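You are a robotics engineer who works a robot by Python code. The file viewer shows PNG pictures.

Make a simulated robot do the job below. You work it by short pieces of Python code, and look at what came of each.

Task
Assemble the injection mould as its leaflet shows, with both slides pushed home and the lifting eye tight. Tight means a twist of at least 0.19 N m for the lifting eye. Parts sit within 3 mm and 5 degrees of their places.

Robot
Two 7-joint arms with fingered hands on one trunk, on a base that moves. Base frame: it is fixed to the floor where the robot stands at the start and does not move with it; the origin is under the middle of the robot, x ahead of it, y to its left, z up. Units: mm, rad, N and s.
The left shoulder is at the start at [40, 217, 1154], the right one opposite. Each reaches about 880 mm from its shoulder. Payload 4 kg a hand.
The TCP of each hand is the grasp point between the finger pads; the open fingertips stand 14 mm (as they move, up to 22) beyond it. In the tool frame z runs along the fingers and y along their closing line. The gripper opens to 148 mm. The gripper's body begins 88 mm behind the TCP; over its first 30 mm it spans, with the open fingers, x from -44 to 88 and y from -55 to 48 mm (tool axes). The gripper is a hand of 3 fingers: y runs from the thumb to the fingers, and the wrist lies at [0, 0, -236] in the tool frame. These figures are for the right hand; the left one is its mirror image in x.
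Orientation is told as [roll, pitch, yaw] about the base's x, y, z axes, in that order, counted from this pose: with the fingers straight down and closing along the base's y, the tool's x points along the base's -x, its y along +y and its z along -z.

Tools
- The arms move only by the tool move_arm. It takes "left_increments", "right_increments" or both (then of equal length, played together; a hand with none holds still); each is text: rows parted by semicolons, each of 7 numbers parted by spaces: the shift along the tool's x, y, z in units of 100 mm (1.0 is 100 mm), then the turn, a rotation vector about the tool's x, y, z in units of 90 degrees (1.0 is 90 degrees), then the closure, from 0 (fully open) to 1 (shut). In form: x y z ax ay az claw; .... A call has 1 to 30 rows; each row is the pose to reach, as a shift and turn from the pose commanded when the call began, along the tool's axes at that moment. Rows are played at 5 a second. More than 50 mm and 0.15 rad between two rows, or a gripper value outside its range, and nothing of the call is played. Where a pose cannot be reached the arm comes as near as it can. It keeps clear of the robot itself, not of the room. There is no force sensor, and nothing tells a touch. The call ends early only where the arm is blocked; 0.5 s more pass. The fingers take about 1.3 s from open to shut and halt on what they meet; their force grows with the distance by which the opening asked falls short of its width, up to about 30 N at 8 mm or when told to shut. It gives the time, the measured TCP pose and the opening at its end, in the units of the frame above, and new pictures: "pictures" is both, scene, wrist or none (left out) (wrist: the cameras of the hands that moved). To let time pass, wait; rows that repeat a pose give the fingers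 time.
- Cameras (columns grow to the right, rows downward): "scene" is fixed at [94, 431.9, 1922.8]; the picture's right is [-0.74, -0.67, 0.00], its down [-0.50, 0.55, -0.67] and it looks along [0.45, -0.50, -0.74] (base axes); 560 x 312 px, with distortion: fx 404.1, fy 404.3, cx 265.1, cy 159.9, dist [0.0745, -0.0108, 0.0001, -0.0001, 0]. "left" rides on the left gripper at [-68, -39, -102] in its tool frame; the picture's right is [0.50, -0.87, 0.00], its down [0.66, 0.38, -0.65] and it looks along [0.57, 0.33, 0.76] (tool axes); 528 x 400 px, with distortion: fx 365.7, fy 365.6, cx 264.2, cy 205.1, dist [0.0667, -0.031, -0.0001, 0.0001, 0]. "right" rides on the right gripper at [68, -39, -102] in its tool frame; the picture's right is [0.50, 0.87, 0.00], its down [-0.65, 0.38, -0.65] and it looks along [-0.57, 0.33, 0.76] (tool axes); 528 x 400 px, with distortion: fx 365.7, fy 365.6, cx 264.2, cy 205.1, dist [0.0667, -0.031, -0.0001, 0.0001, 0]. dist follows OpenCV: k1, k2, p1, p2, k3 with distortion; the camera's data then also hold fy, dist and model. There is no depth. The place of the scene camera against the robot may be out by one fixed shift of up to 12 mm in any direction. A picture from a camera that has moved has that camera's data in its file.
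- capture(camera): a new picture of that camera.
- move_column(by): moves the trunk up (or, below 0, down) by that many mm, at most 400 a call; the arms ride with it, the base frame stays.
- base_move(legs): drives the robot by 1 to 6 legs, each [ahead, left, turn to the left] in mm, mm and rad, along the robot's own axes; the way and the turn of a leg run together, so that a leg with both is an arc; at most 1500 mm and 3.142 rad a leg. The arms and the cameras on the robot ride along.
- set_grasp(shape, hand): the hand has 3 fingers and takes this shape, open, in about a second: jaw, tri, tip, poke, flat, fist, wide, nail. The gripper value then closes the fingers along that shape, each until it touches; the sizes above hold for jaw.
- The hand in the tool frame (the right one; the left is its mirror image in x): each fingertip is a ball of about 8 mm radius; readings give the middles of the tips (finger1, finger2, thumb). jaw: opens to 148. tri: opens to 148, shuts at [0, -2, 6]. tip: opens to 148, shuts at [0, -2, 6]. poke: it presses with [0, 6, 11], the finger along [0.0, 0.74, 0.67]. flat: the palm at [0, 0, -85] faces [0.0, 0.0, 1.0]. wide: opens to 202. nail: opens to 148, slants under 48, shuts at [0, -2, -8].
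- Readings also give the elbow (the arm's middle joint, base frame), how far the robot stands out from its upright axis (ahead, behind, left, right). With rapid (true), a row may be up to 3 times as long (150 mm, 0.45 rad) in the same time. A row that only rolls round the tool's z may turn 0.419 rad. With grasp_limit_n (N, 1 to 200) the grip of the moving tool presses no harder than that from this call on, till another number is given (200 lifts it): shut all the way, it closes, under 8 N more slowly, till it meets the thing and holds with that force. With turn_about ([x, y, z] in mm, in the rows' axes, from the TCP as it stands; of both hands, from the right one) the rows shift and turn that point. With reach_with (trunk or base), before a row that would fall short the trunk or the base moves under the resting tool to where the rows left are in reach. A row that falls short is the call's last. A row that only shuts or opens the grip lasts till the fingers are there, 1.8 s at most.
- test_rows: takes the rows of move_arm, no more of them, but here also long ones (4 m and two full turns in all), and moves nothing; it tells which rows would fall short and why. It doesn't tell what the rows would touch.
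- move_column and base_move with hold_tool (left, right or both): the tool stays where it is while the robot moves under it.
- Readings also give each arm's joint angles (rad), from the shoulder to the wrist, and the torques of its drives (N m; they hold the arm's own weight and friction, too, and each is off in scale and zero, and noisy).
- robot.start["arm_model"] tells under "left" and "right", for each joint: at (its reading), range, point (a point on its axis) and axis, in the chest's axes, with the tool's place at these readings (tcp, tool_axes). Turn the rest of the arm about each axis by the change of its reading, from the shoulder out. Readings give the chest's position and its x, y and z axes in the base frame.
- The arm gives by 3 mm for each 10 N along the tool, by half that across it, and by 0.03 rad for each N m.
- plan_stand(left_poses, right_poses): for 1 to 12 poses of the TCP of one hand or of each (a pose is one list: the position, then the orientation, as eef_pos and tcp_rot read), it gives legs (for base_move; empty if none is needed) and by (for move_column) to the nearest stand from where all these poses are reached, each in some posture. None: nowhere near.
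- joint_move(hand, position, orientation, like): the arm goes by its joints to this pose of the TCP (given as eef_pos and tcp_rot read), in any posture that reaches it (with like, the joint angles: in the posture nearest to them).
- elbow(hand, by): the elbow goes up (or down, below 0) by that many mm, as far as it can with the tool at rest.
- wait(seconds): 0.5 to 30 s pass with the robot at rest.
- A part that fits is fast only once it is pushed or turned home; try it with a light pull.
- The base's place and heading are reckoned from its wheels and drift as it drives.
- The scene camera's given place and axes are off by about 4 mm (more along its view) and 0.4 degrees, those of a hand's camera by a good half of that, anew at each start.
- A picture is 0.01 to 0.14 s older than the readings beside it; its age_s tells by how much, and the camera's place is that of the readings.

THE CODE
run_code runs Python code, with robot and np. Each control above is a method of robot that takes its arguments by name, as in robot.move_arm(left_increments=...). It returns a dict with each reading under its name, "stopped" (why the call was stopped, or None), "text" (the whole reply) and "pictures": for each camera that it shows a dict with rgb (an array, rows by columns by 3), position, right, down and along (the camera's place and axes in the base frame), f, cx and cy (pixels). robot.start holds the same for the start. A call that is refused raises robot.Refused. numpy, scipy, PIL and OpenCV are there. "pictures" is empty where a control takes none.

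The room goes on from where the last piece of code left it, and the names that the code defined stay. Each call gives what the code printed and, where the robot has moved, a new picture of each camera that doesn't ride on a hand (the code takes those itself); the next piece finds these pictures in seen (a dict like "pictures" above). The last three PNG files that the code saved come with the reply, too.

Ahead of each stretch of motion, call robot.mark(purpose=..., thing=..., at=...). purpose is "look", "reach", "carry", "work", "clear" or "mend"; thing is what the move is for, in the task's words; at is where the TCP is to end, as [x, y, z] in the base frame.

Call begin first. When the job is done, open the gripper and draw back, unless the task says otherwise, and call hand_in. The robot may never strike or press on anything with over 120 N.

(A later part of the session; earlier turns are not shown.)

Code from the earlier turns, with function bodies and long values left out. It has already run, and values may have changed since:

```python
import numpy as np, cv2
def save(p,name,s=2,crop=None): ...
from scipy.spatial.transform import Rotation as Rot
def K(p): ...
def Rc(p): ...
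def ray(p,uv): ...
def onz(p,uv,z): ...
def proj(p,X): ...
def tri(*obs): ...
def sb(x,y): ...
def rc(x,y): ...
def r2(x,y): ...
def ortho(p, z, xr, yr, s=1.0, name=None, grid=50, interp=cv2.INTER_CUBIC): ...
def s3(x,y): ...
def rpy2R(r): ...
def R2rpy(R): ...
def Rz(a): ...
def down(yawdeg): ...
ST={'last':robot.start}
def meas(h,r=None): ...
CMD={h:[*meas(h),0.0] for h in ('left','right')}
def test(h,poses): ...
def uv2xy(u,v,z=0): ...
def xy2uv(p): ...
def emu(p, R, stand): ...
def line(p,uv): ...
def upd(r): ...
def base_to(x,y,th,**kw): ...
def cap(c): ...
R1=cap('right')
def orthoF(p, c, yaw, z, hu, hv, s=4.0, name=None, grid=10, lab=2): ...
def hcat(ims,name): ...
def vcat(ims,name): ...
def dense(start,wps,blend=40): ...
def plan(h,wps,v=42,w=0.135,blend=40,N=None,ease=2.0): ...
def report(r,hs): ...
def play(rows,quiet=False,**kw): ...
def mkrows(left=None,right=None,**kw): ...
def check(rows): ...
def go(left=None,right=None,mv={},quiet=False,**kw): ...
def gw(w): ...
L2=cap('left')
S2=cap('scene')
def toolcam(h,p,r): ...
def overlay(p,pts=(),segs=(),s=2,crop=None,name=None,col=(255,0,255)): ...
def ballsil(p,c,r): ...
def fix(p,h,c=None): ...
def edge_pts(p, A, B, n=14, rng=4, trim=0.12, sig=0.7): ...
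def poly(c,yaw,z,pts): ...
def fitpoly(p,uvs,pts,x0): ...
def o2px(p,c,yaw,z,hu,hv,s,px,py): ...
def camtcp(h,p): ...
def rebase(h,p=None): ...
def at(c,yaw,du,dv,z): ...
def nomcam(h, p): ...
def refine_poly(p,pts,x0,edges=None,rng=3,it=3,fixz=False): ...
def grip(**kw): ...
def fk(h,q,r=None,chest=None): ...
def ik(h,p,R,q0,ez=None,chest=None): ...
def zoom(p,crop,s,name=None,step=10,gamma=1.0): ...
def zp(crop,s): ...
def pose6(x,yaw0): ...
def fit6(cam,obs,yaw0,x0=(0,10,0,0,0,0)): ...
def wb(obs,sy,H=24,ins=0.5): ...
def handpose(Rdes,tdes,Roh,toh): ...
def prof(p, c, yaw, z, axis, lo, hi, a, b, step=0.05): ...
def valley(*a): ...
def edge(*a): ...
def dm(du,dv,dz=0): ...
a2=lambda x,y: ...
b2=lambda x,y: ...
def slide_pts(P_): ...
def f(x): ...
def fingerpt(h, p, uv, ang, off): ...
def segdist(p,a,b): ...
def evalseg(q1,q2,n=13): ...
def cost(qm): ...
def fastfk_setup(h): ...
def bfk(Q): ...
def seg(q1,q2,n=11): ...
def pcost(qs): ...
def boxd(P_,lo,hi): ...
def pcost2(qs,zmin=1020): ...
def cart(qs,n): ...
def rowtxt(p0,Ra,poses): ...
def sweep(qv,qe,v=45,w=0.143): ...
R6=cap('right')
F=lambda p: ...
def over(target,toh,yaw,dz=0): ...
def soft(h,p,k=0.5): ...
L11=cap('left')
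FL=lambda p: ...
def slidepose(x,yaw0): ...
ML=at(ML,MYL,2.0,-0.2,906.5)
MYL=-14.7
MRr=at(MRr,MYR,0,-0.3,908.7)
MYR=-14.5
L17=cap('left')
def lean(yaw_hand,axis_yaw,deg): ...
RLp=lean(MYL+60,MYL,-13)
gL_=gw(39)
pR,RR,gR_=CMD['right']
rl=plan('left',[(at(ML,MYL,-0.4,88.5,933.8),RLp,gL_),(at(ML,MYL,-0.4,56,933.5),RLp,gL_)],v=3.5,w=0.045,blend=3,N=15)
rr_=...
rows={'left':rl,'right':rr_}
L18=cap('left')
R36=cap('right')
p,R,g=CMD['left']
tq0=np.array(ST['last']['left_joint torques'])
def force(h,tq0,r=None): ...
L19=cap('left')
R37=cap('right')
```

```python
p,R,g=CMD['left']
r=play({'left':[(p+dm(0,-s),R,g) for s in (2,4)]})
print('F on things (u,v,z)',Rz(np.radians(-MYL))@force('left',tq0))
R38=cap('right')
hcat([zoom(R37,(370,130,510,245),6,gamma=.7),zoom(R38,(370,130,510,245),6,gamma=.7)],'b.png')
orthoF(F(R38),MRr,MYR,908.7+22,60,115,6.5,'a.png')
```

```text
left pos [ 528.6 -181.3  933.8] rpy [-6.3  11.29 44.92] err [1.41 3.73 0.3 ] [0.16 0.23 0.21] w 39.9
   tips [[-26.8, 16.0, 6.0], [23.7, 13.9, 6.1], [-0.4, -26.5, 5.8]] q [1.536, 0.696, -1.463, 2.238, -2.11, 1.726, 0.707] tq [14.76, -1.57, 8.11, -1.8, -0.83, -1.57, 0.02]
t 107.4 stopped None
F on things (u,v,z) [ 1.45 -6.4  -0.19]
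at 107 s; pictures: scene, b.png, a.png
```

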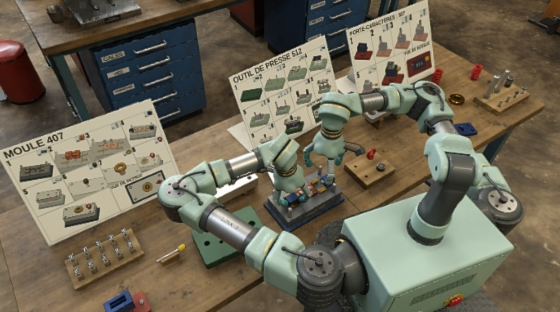

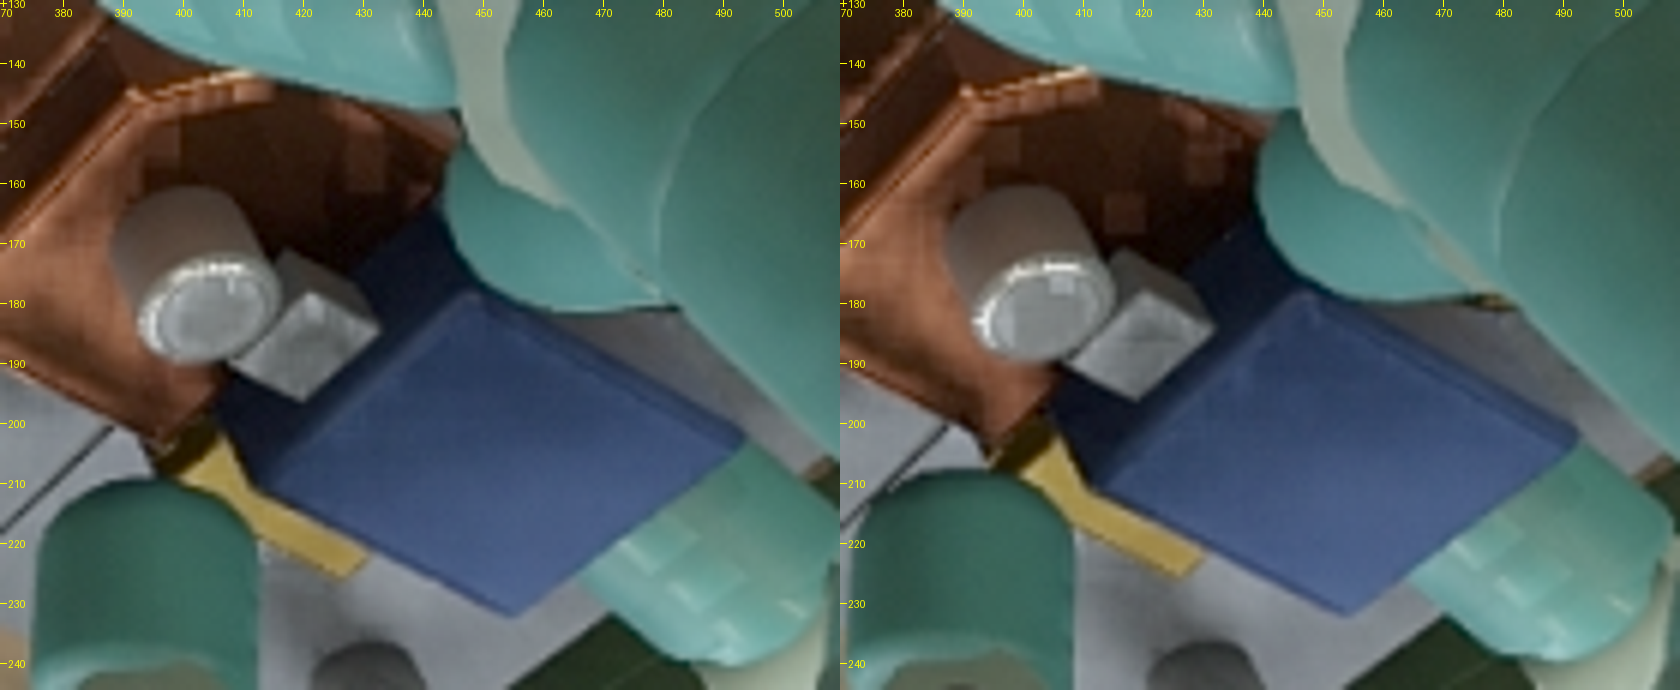

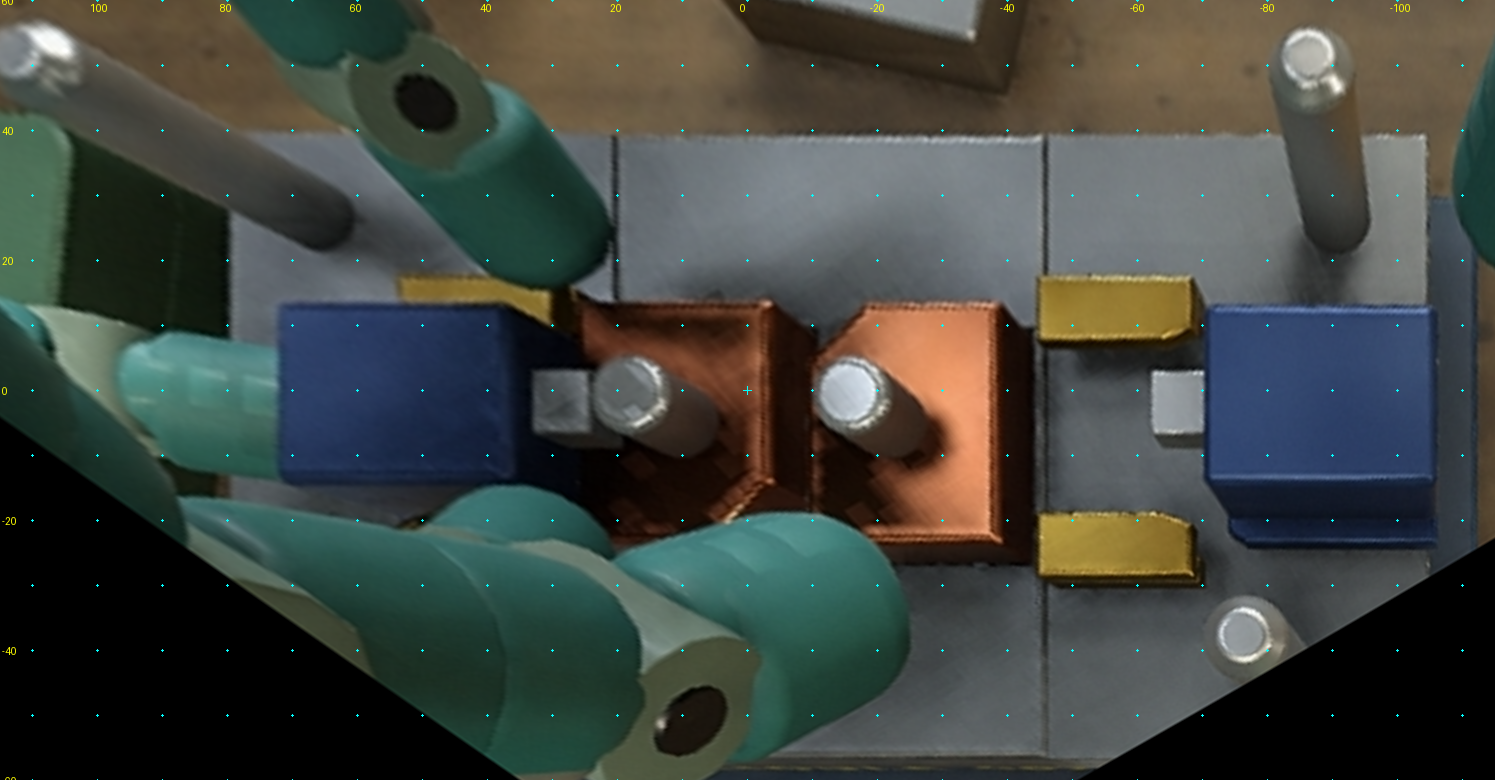

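```python
TP0=tri((F(R6),r2(777,676)),(F(R36),r2(805,751)));print(TP0, onz(F(R6),r2(777,676),922))
p,R,g=CMD['left']; soft('right',R38,0.6)
hov=at(onz(F(R6),r2(777,676),922),-14,-21,0,1040)
robot.mark(purpose='reach',thing='the right slide and the top plate',at=at(MRr,MYR,-0.9,-67,930).tolist())
rl=plan('left',[(p+dm(0,11,2),R,g),(p+dm(0,14,70),lean(MYL+60,MYL,-8),g),(hov,down(75.5),gw(120))],v=30,w=0.1,blend=25,N=14)
rr_=plan('right',[(at(MRr,MYR,-0.9,-67,930),down(MYR),gw(82))],v=10,N=14)
rows={'left':rl,'right':rr_}; t=check(rows);print(t); print([ (x[0]-p).round() for x in rl[:5]])
```

```text
(array([738.52, -86.51, 922.92]), [0.1, 0.1]) [740.01 -85.6  922.  ]
every row is in reach
left fingertips at the last pose, as now bent (base frame): [[711.0, -50.0, 1035.0], [701.0, -99.0, 1035.0], [746.0, -86.0, 1035.0]]
right fingertips at the last pose, as now bent (base frame): [[464.0, -260.0, 925.0], [545.0, -281.0, 925.0], [486.0, -341.0, 925.0]]
[array([1., 6., 1.]), array([ 3., 11., 16.]), array([ 3., 12., 40.]), array([ 7., 15., 62.]), array([25., 24., 74.])]
at 107 s; pictures: scene
```

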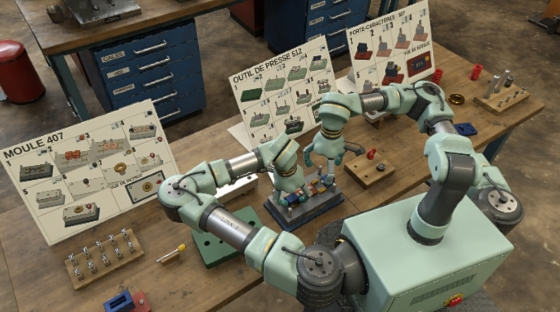

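```python
rl[0]=(p+dm(0,9,0.5),R,g); rl=[(p+dm(0,4.5,0),R,g)]+rl
rr_=plan('right',[(at(MRr,MYR,-0.9,-67,930),down(MYR),gw(82))],v=10,N=15)
r=play({'left':rl,'right':rr_})
R39=cap('right');L20=cap('left');print(camtcp('right',R39))
save(R39,'b.png');orthoF(F(R39),at(MRr,MYR,0,-50,0),MYR,908.7+22,50,90,7,'a.png');save(L20,'c.png')
```

```text
left pos [ 718.5  -81.1 1040.4] rpy [-0.06  0.06 75.23] err [-1.13 -0.58  0.4 ] [-0.07 -0.04 -0.27] w 120.3
   tips [[-59.0, 33.5, 6.3], [58.7, 34.2, 5.7], [1.2, -68.4, 6.6]] q [1.899, 0.805, -1.663, 1.618, -2.059, 2.1, 0.312] tq [15.58, -2.82, 7.92, -1.18, -0.23, -0.03, 0.18]
right pos [ 499.2 -293.5  931. ] rpy [  0.06   0.11 -14.38] err [-0.86 -3.11  1.  ] [0.08 0.1  0.12] w 81.1
   tips [[42.0, 24.4, 5.7], [-42.1, 23.8, 6.1], [0.1, -48.8, 6.4]] q [1.527, 0.278, -1.454, 1.915, -2.278, 2.073, 2.281] tq [21.79, -2.01, 8.03, -0.36, -0.13, 0.08, 0.1]
t 111.7 stopped None
[ 499.55 -291.52  931.5 ]
at 112 s; pictures: scene, b.png, a.png, c.png
```

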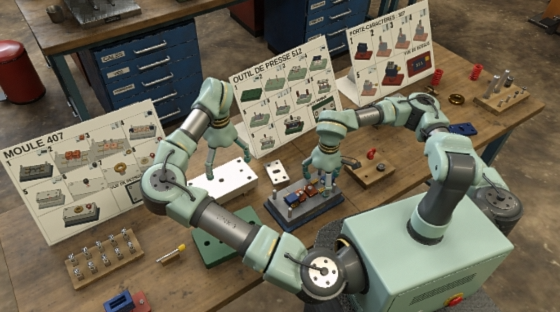

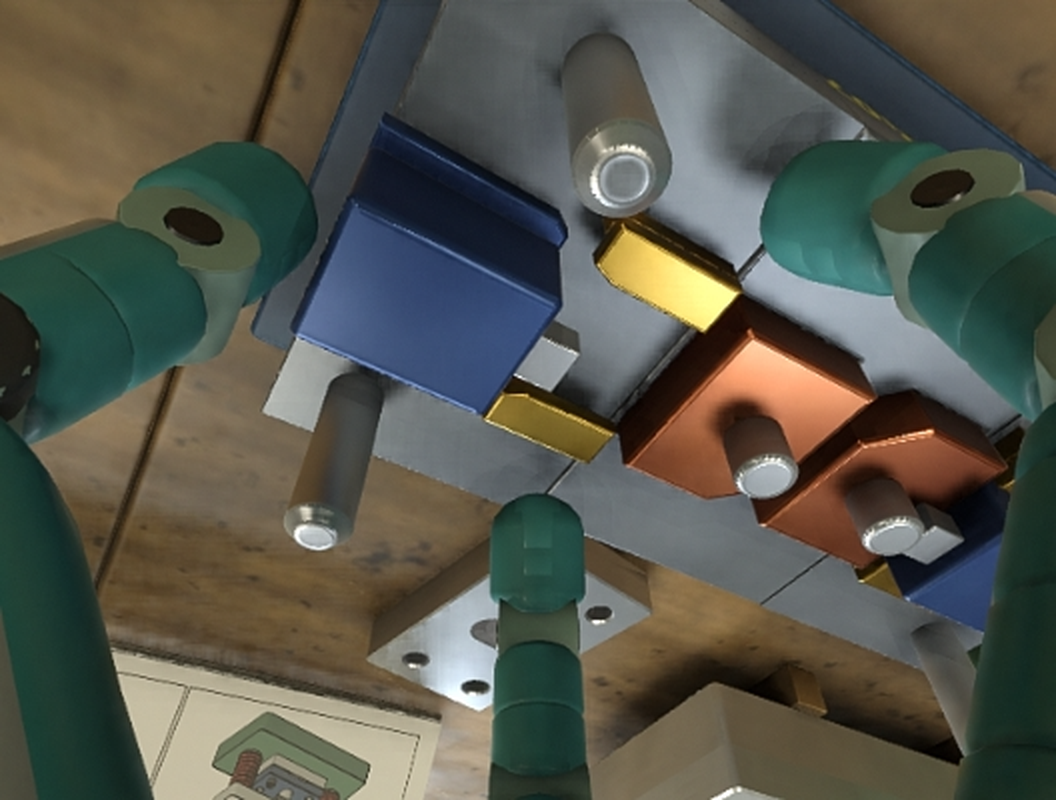

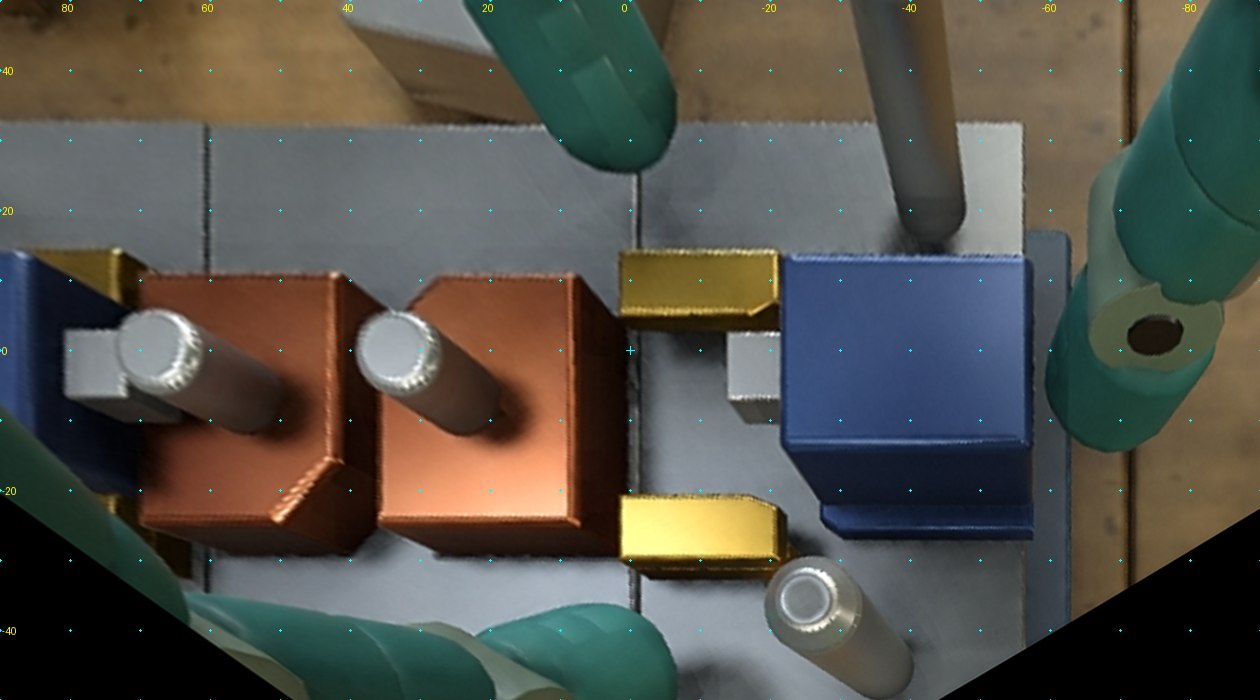

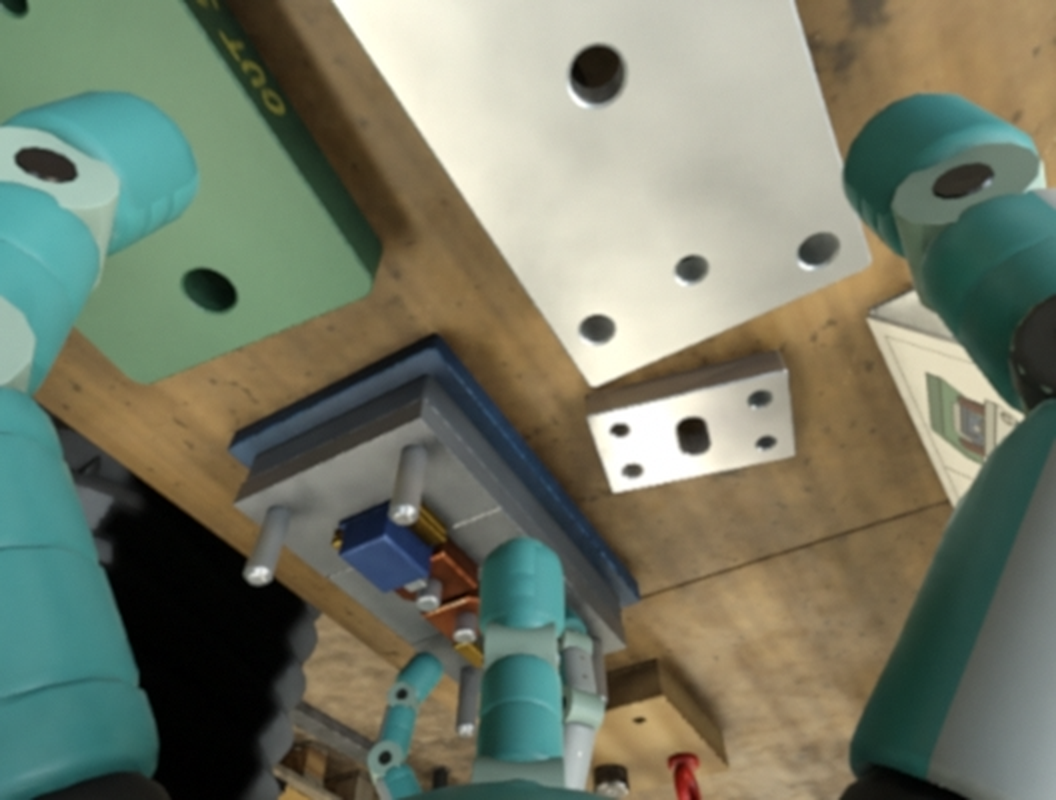

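```python
p,R,g=CMD['right']; tq0=np.array(ST['last']['right_joint torques'])
robot.mark(purpose='work',thing='push the right slide home',at=(p+dm(0,46)).tolist())
r=play({'right':[(p+dm(0.5,s),R,g) for s in (2.5,6,10,14,19,24,29,34,38,41.5,44)]})
print('F',Rz(np.radians(-MYL))@force('right',tq0))
R40=cap('right');L21=cap('left');print(camtcp('right',R40))
orthoF(F(R40),at(MRr,MYR,0,-30,0),MYR,908.7+22,50,90,7,'a.png')
```

```text
right pos [ 509.8 -252.5  930. ] rpy [ -0.17   0.11 -14.32] err [-1.8  -4.57  0.  ] [-0.14  0.15  0.18] w 84.1
   tips [[42.0, 24.4, 5.7], [-42.1, 23.8, 6.1], [0.6, -51.5, 5.9]] q [1.527, 0.161, -1.457, 1.852, -2.292, 2.08, 2.332] tq [21.22, -3.78, 8.4, -0.1, 0.03, -0.29, 0.12]
t 114.5 stopped None
F [-0.44  3.2  -0.71]
[ 511.13 -250.04  930.65]
at 115 s; pictures: scene, a.png
```

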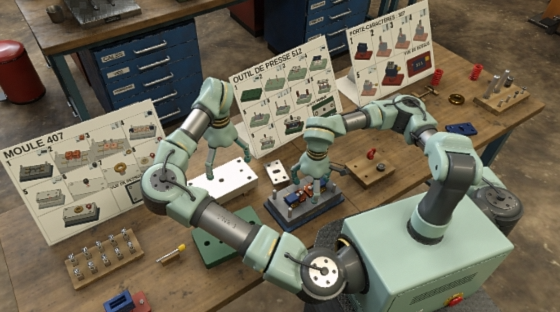

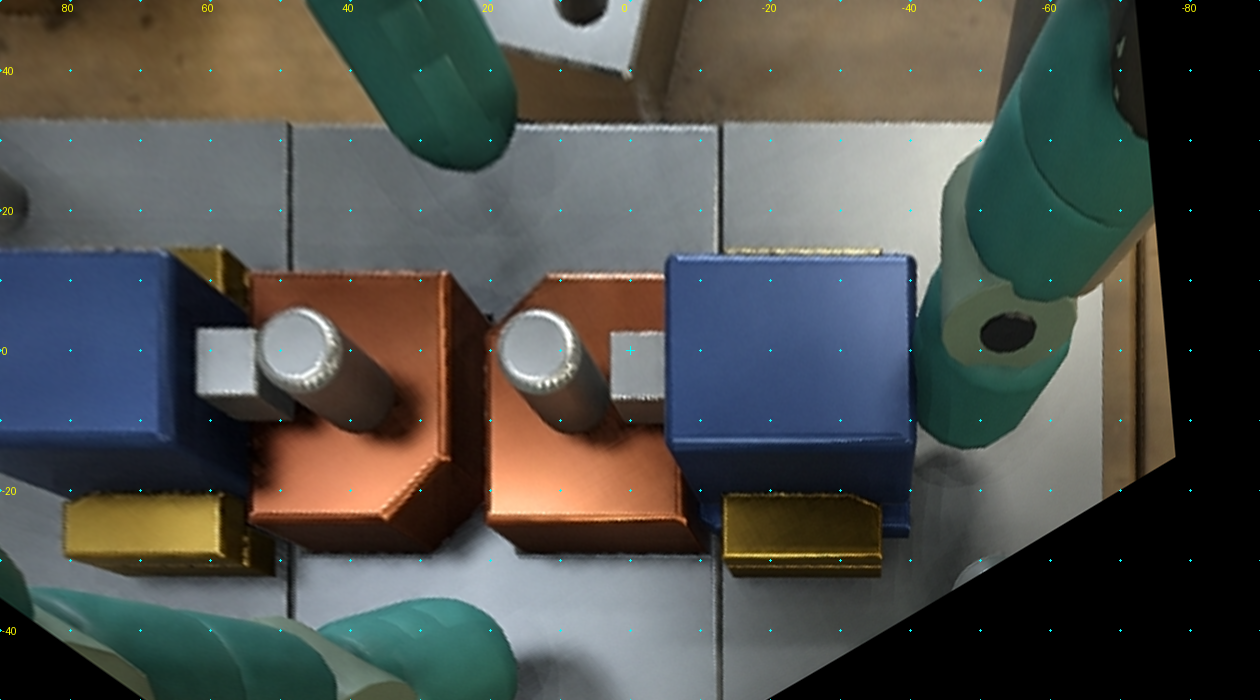

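```python
p,R,g=CMD['right']
r=play({'right':[(p+dm(0,s),R,g) for s in (2,3.5)]})
print('F',Rz(np.radians(-MYL))@force('right',tq0))
R41=cap('right'); orthoF(F(R41),at(MRr,MYR,0,-30,0),MYR,908.7+22,50,90,7,'a.png')
BU=onz(F(R1),r2(771,553),906); print(BU)
p,R,g=CMD['right']
robot.mark(purpose='reach',thing='the sprue bush',at=[BU[0],BU[1],990])
rr_=[(p+dm(0,-4.5),R,g),(p+dm(0,-9.5,1),R,g)]
sv=CMD['right']; CMD['right']=list(rr_[-1]); rr_+=mkrows(right=[(p+dm(0,-13,75),down(-10),g),(np.array([BU[0],BU[1],1005.]),down(40),gw(60)),(np.array([BU[0],BU[1],985.]),down(46),gw(50))],v=32,blend=25)['right']; CMD['right']=sv
print(check({'right':rr_}))
r=play({'right':rr_})
R42=cap('right');save(R42,'b.png')
L22=cap('left');orthoF(FL(L22),(738.5,-86),-14,921,70,125,6,'c.png')
```

```text
right pos [ 511.2 -250.   929.6] rpy [ -0.17   0.11 -14.61] err [-1.28 -5.46 -0.4 ] [-0.14  0.15 -0.11] w 84.6
   tips [[42.0, 24.4, 5.7], [-42.1, 23.8, 6.1], [0.6, -51.5, 5.9]] q [1.527, 0.152, -1.459, 1.845, -2.293, 2.084, 2.337] tq [19.67, -5.41, 10.43, 0.64, 0.0, -1.12, 0.13]
t 115.7 stopped None
F [ 0.02  8.73 -0.26]
[ 401.73 -491.64  906.  ]
every row is in reach
right fingertips at the last pose, as now bent (base frame): [[354.0, -508.0, 980.0], [412.0, -448.0, 980.0], [437.0, -531.0, 980.0]]
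right pos [ 400.3 -495.   986.4] rpy [-0.06  0.11 46.12] err [-1.43 -3.36  1.4 ] [-0.12  0.04  0.12] w 48.5
   tips [[26.9, 15.6, 5.9], [-27.9, 16.5, 6.0], [-0.6, -32.9, 5.7]] q [1.798, 0.892, -1.613, 2.089, -2.035, 1.981, 0.841] tq [17.43, -3.65, 7.27, -1.64, -0.23, -0.01, 0.08]
t 119.2 stopped None
at 119 s; pictures: scene, a.png, b.png, c.png
```

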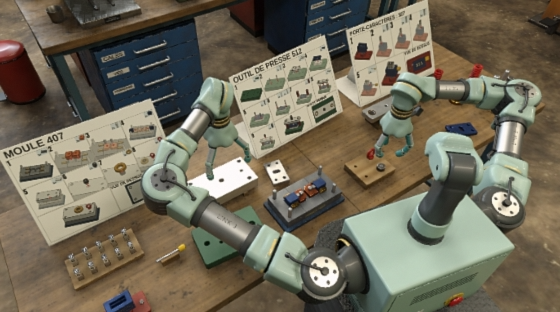

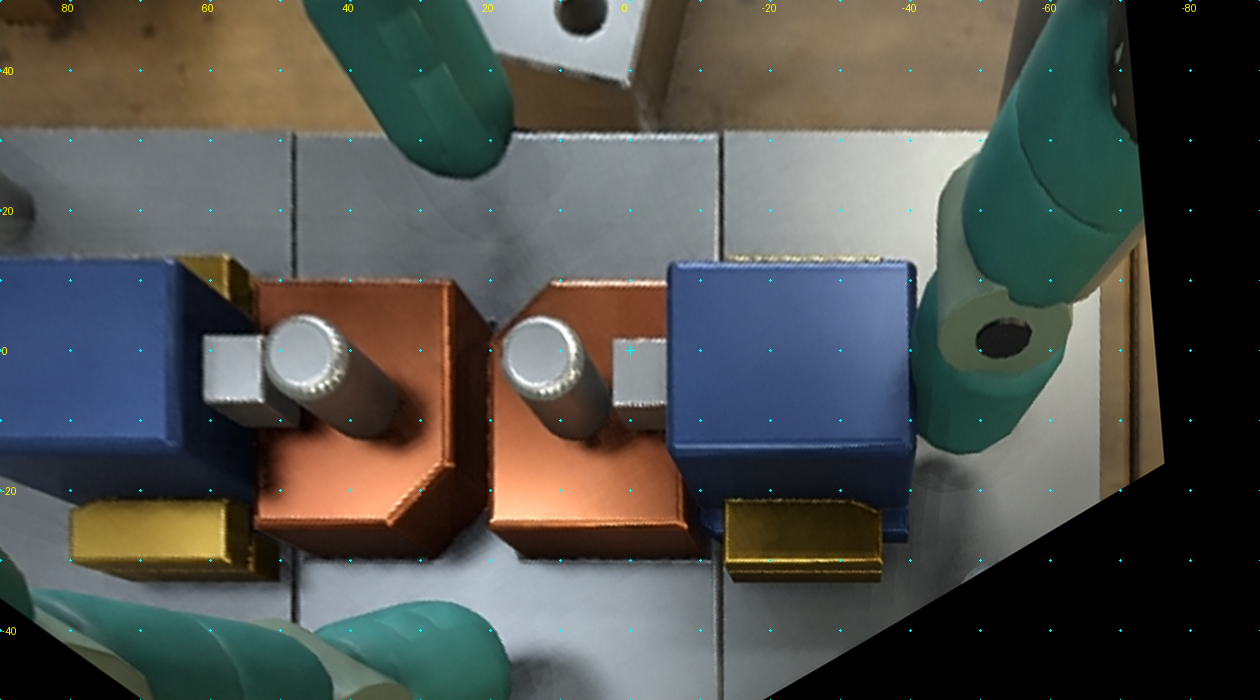

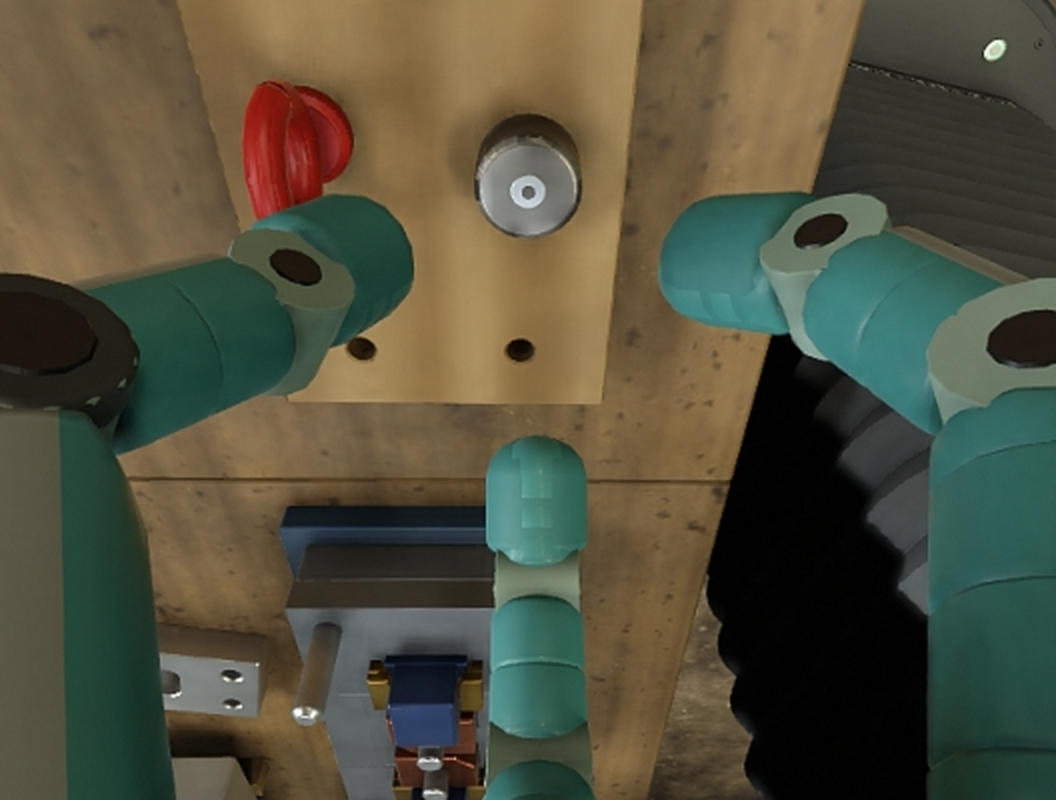

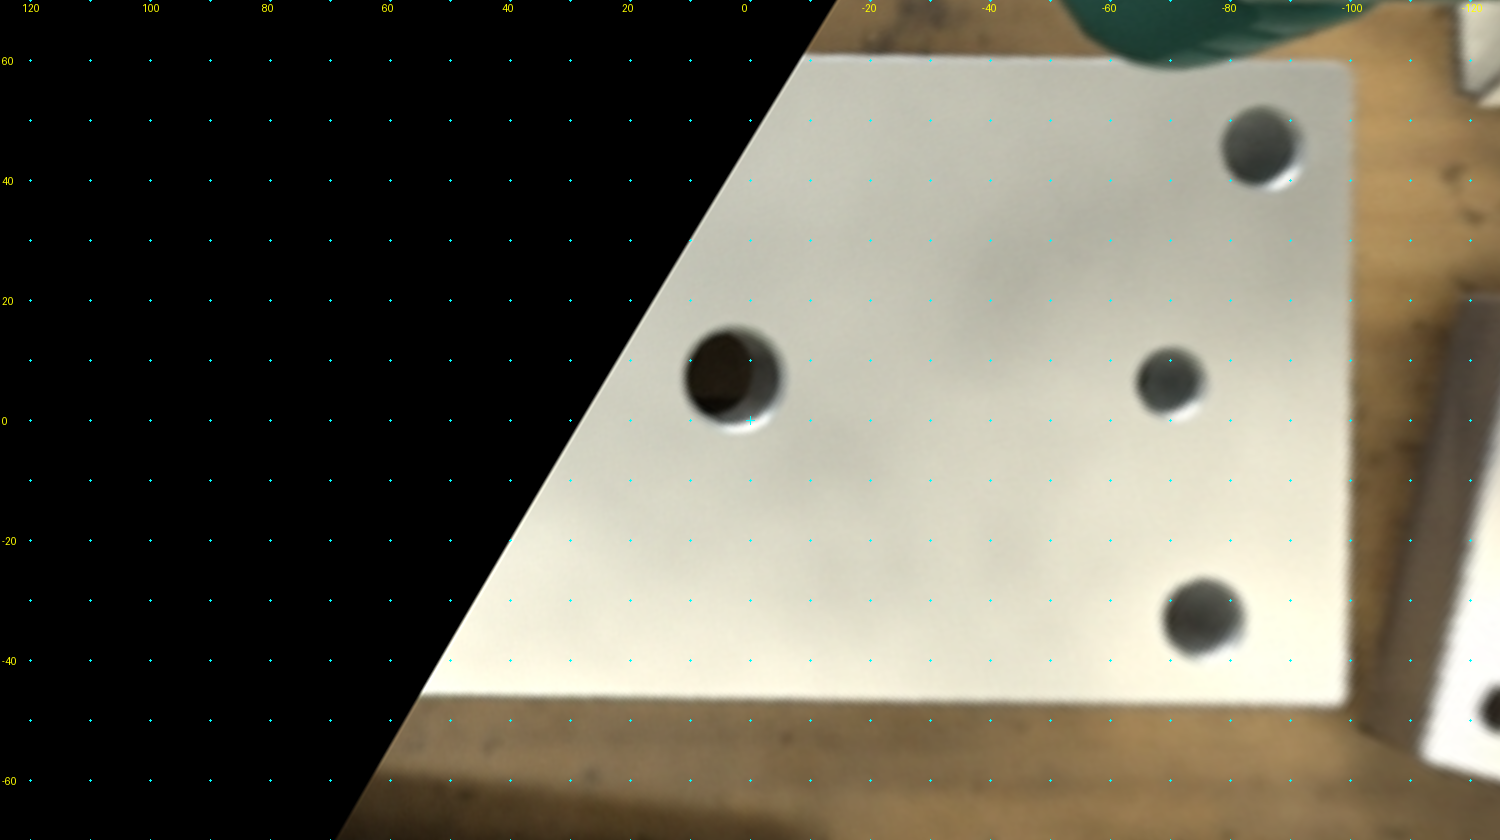

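```python
TP=at((738.5,-86),-14,6.8,1.35,917.5); TPY=-14.75
print('bottom?',[ (z,(Rz(np.radians(-TPY))@(onz(FL(L11),r2(505,410),z)-TP)).round(1)) for z in (870,875,880,885)])
print([ (z,(Rz(np.radians(-TPY))@(onz(FL(L2),r2(636,355),z)-TP)).round(1)) for z in (870,875,880,885)], Rz(np.radians(-TPY))@(onz(FL(L2),r2(648,440),917.5)-TP))
gP=at(TP,TPY,-21.5,0,TP[2]-6)
robot.mark(purpose='reach',thing='the top plate',at=gP.tolist())
r=upd(robot.set_grasp(shape='wide',hand='left')); CMD['left'][2]=0.0; report(r,['left'])
soft('left',L22,0.6)
r=go(left=[(gP+[0,0,45],down(TPY+90),0.12)],v=25)
L23=cap('left');save(L23,'a.png');print(camtcp('left',L23))
orthoF(FL(L23),TP,TPY,917.5,90,125,5,'c.png')
```

```text
bottom? [(870, array([ 47.8, 106.8, -47.5])), (875, array([ 50.8, 103.8, -42.5])), (880, array([ 53.8, 100.8, -37.5])), (885, array([ 56.9,  97.8, -32.5]))]
[(870, array([-57.1, 101.2, -47.5])), (875, array([-55.3, 104.6, -42.5])), (880, array([-53.5, 107.9, -37.5])), (885, array([-51.8, 111.3, -32.5]))] [-56.46 104.67   0.  ]
left pos [ 718.7  -80.7 1041.9] rpy [-0.17  0.06 75.23] err [-0.93 -0.18  1.9 ] [-0.1  -0.15 -0.27] w 201.1
   tips [[-94.6, 55.4, -12.5], [94.9, 54.6, -12.0], [-0.2, -107.8, -13.1]] q [1.899, 0.805, -1.663, 1.616, -2.058, 2.1, 0.311] tq [15.81, -2.37, 7.24, -1.38, -0.19, -0.07, 0.05]
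t 120.1 stopped None
left pos [724.8 -80.1 956.4] rpy [-0.17  0.06 75.23] err [ 0.17  0.76 -0.1 ] [-0.1  -0.15 -0.02] w 178.1
   tips [[-84.1, 47.8, -3.3], [82.8, 48.0, -2.5], [-0.2, -96.7, -3.9]] q [1.716, 0.833, -1.648, 1.665, -2.103, 1.934, 0.414] tq [15.56, -1.2, 7.76, -1.1, -0.26, -0.2, 0.07]
t 122.3 stopped None
[723.78 -81.4  957.15]
at 122 s; pictures: scene, a.png, c.png
```

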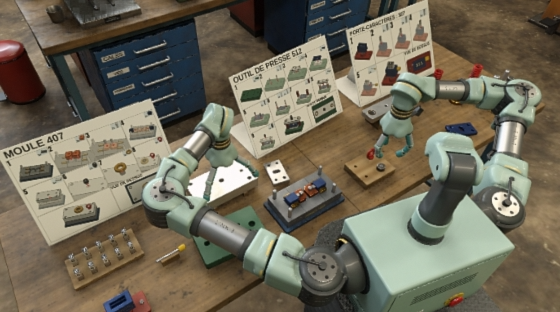

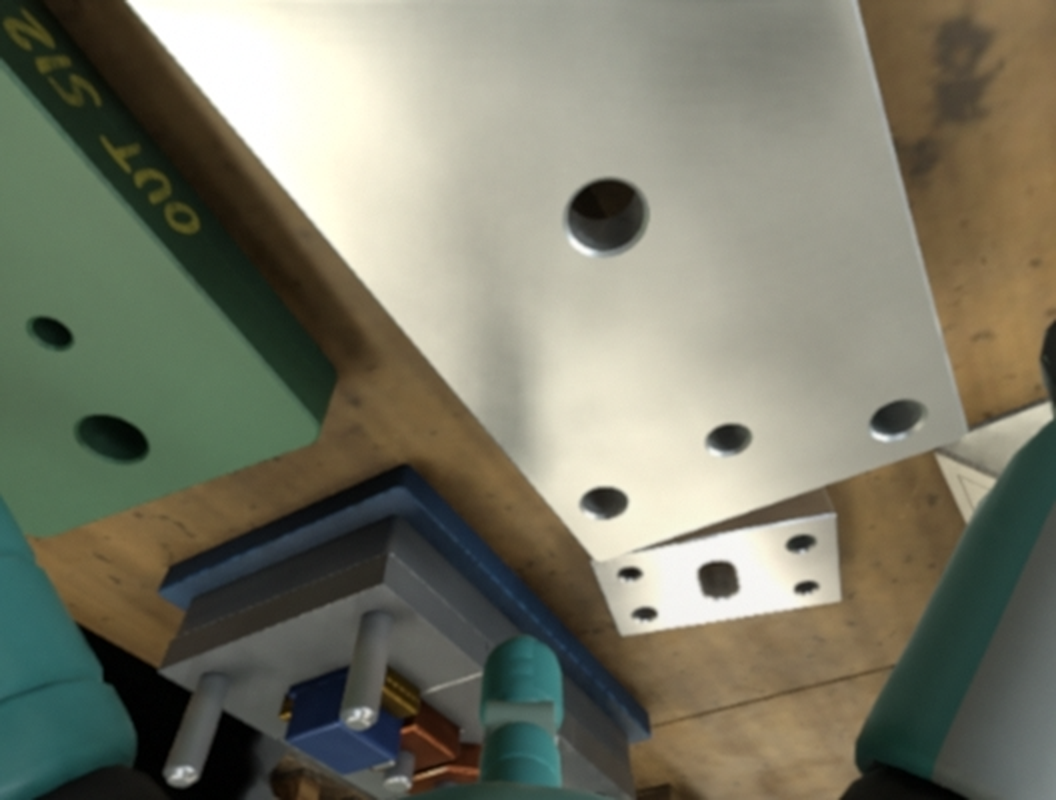

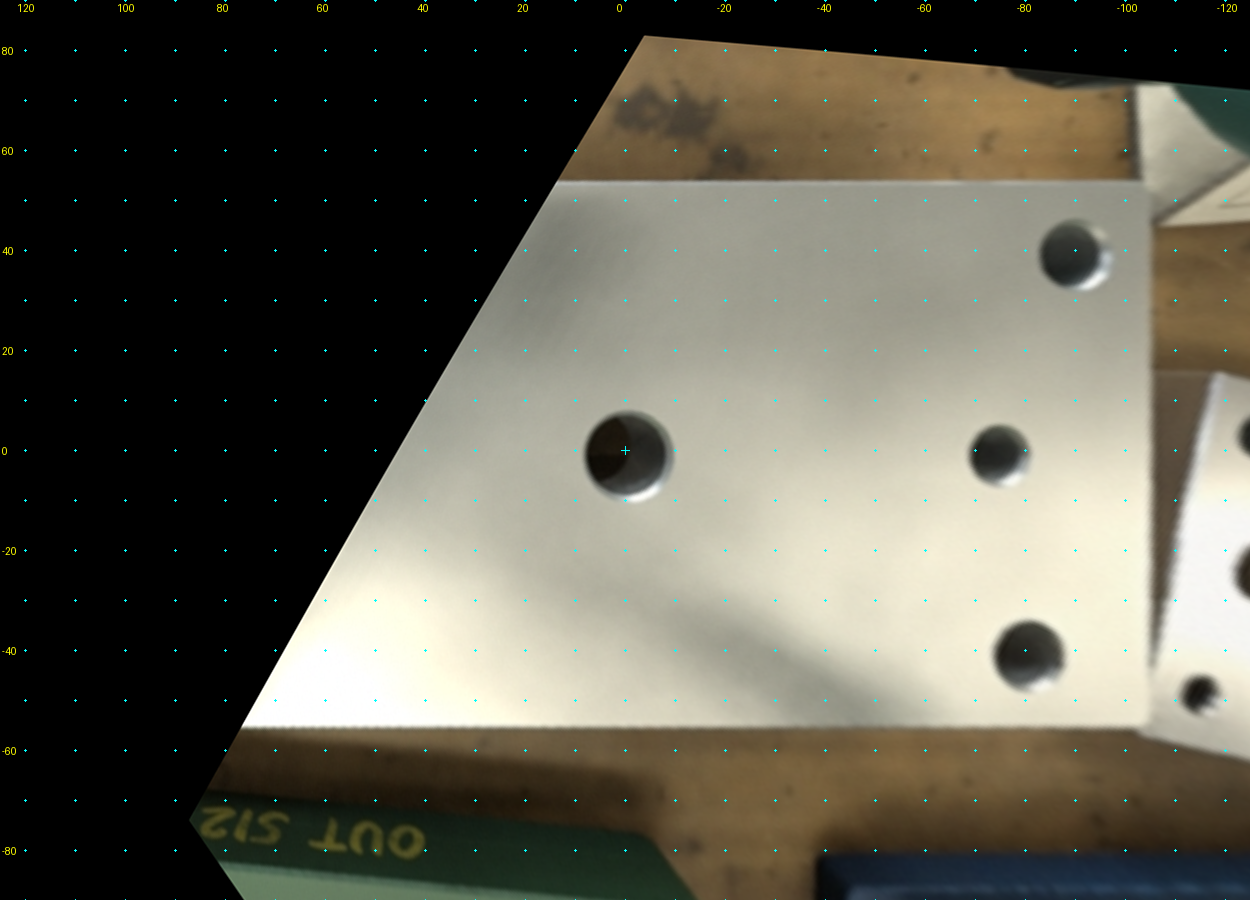

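```python
TP=at(TP,TPY,-0.9,-0.7,917.5); soft('left',L23,0.7)
gP=at(TP,TPY,-21.0,0,910)
r=go(left=[(gP,down(TPY+90),0.12)],v=16)
L24=cap('left')
r=play({'left':[(CMD['left'][0],CMD['left'][1],1.0)]*3},grasp_limit_n=200)
L25=cap('left');save(L25,'a.png');print(camtcp('left',L25))
orthoF(FL(L25),TP,TPY,917.5,90,125,5,'c.png'); save(cap('scene'),'b.png',8,(160,110,290,230))
```

```text
left pos [725.6 -80.7 910.1] rpy [-0.17 -0.06 75.23] err [1.53 0.74 0.1 ] [ 0.01 -0.18 -0.02] w 178.1
   tips [[-84.1, 47.8, -3.3], [82.8, 48.0, -2.5], [-0.2, -96.7, -3.9]] q [1.618, 0.836, -1.646, 1.669, -2.131, 1.843, 0.461] tq [14.83, -0.54, 7.75, 0.01, -0.24, -0.07, 0.14]
t 123.8 stopped None
left pos [725.4 -79.1 910.5] rpy [ 0.11  0.06 75.4 ] err [1.33 2.34 0.5 ] [-0.03  0.13  0.15] w 136.2
   tips [[-43.2, 39.0, 8.6], [46.1, 39.5, 9.7], [-0.4, -81.1, 4.6]] q [1.618, 0.836, -1.646, 1.665, -2.128, 1.845, 0.459] tq [15.63, -1.45, 7.06, -0.32, -0.31, -0.49, -0.01]
t 126.3 stopped None
[723.96 -80.94 910.45]
at 126 s; pictures: scene, a.png, c.png, b.png
```

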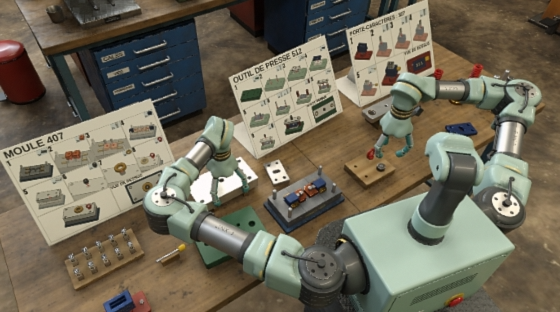

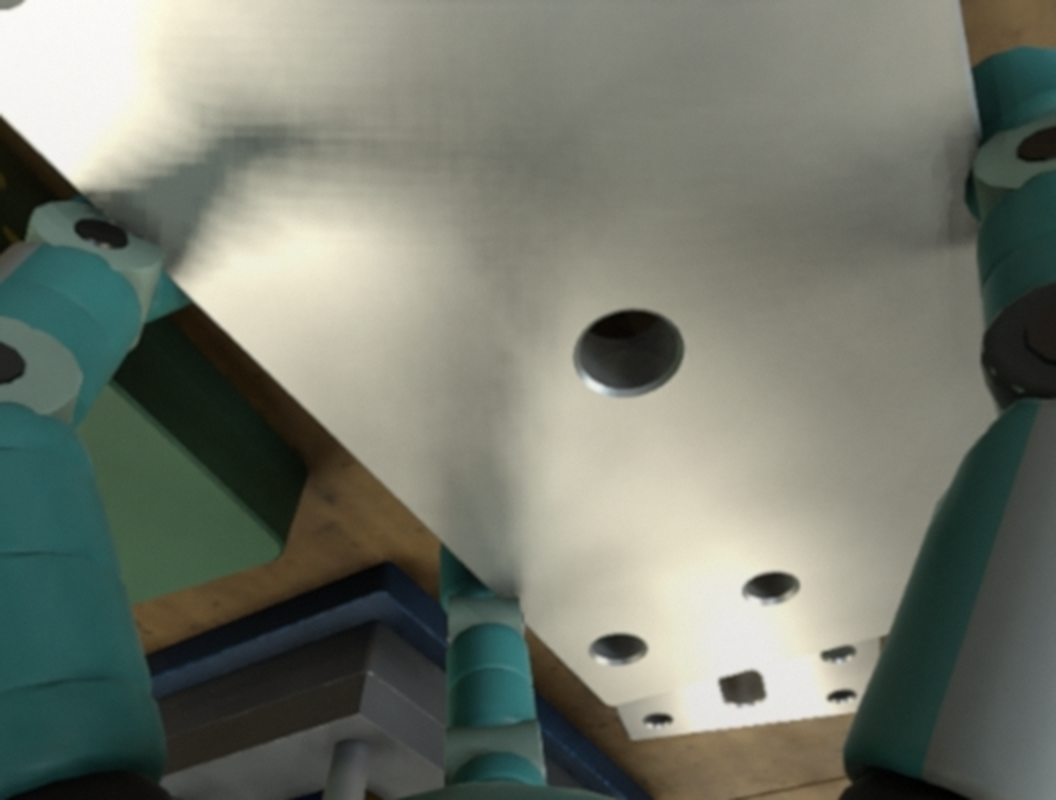

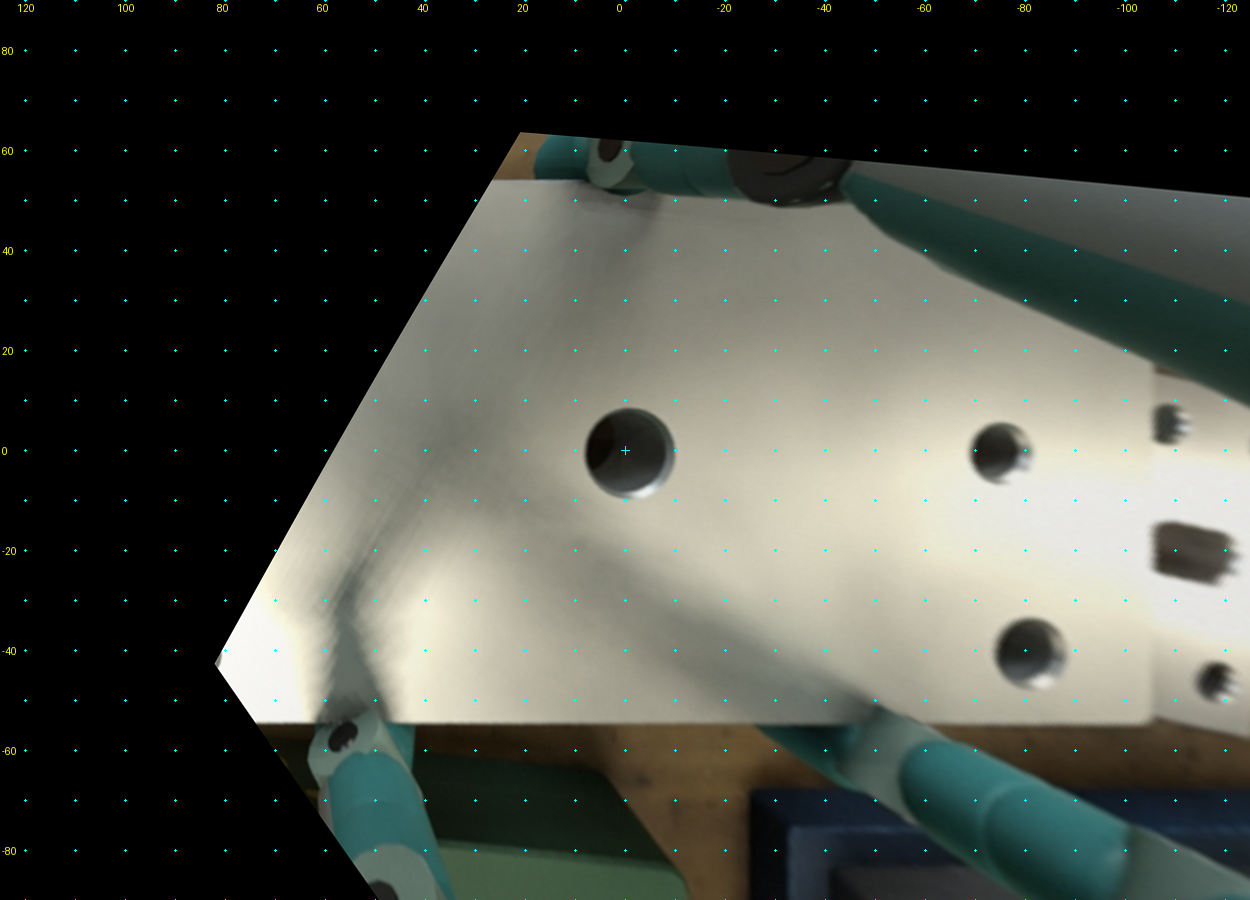

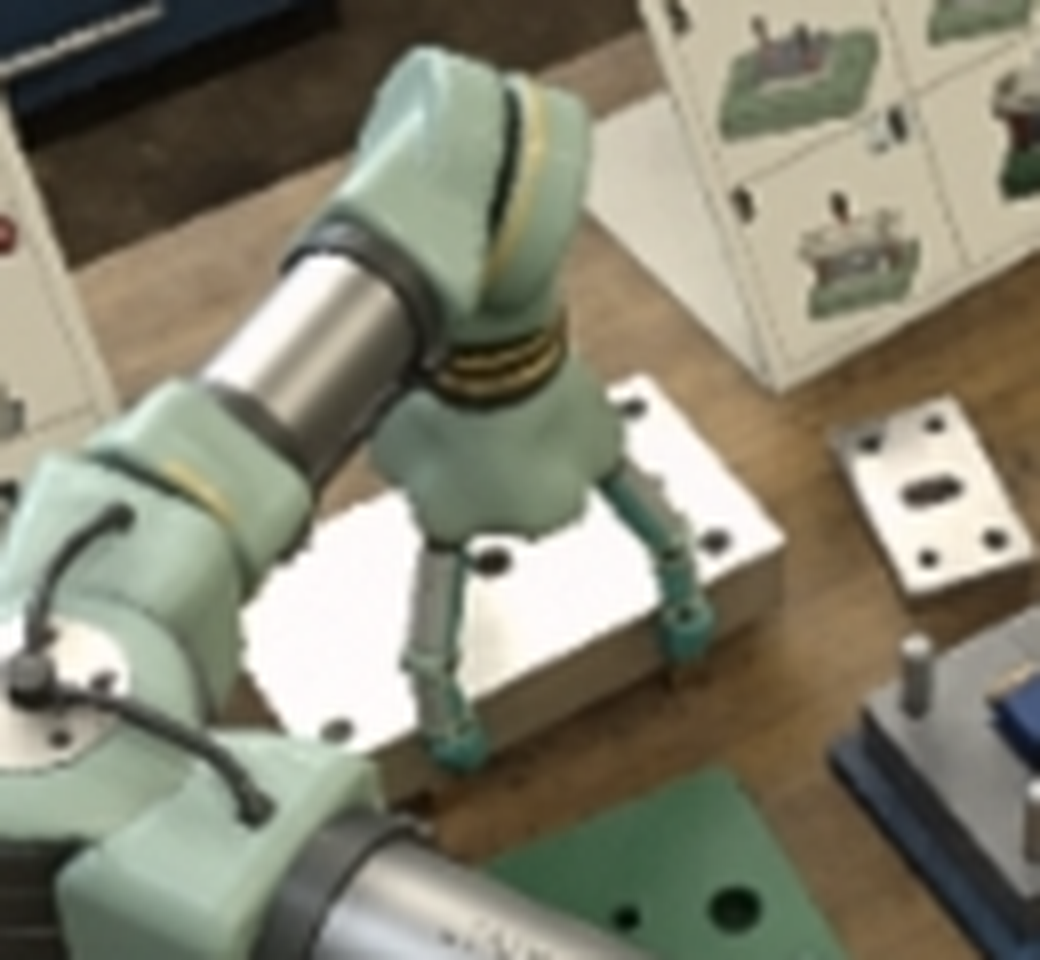

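```python
p,R,g=CMD['left']; tqP=np.array(ST['last']['left_joint torques'])
robot.mark(purpose='carry',thing='the top plate onto the guide pillars',at=at(ML,MYL,-21,0,941).tolist())
r=play({'left':[(p+[0,0,z],R,1) for z in (2,5,9,13,17)]})
print('F',force('left',tqP))
L26=cap('left');save(L26,'a.png');print(camtcp('left',L26))
```

```text
left pos [723.3 -80.6 937.7] rpy [-0.8   0.57 74.94] err [-0.77  0.84 10.7 ] [-0.76 -0.63 -0.3 ] w 35.3
   tips [[-31.2, -0.7, 3.9], [41.5, 10.3, 10.0], [0.1, -35.4, 9.1]] q [1.667, 0.84, -1.641, 1.674, -2.117, 1.88, 0.436] tq [14.34, 0.8, 5.79, -2.48, -1.73, -0.54, 0.3]
t 127.9 stopped None
F [ 4.84  4.99 -2.52]
[727.65 -82.11 929.55]
at 129 s; pictures: scene, a.png
```

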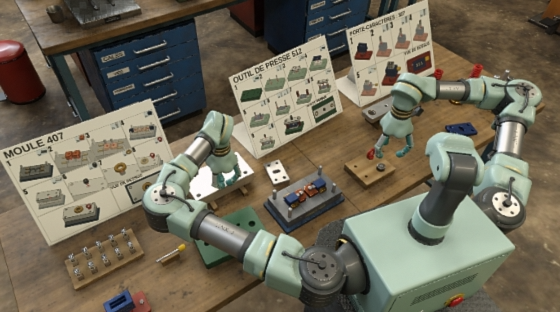

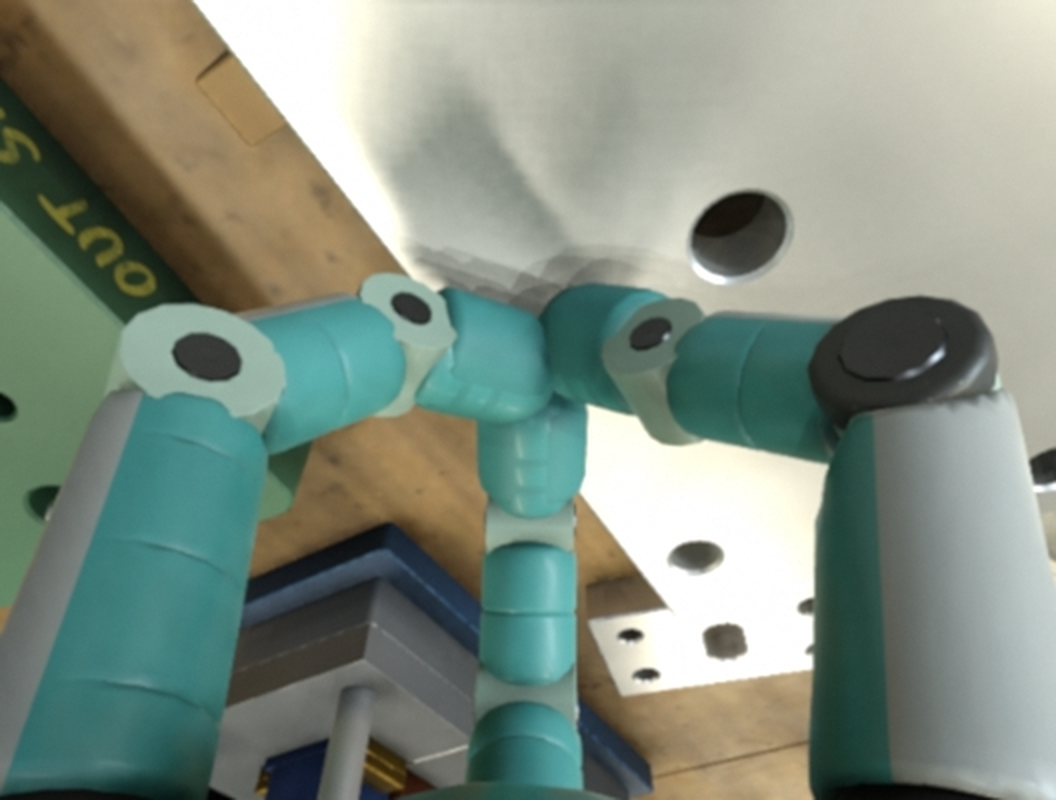

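```python
orthoF(FL(L26),TP,TPY,917.5,110,130,5,'c.png'); S3=cap('scene')
hcat([zoom(S2,(170,135,290,225),7),zoom(S3,(170,135,290,225),7)],'b.png')
R43=cap('right');save(R43,'a.png')
print(robot.capture(camera='left')['text'])
```

```text
taken
at 129 s; pictures: c.png, b.png, a.png
```

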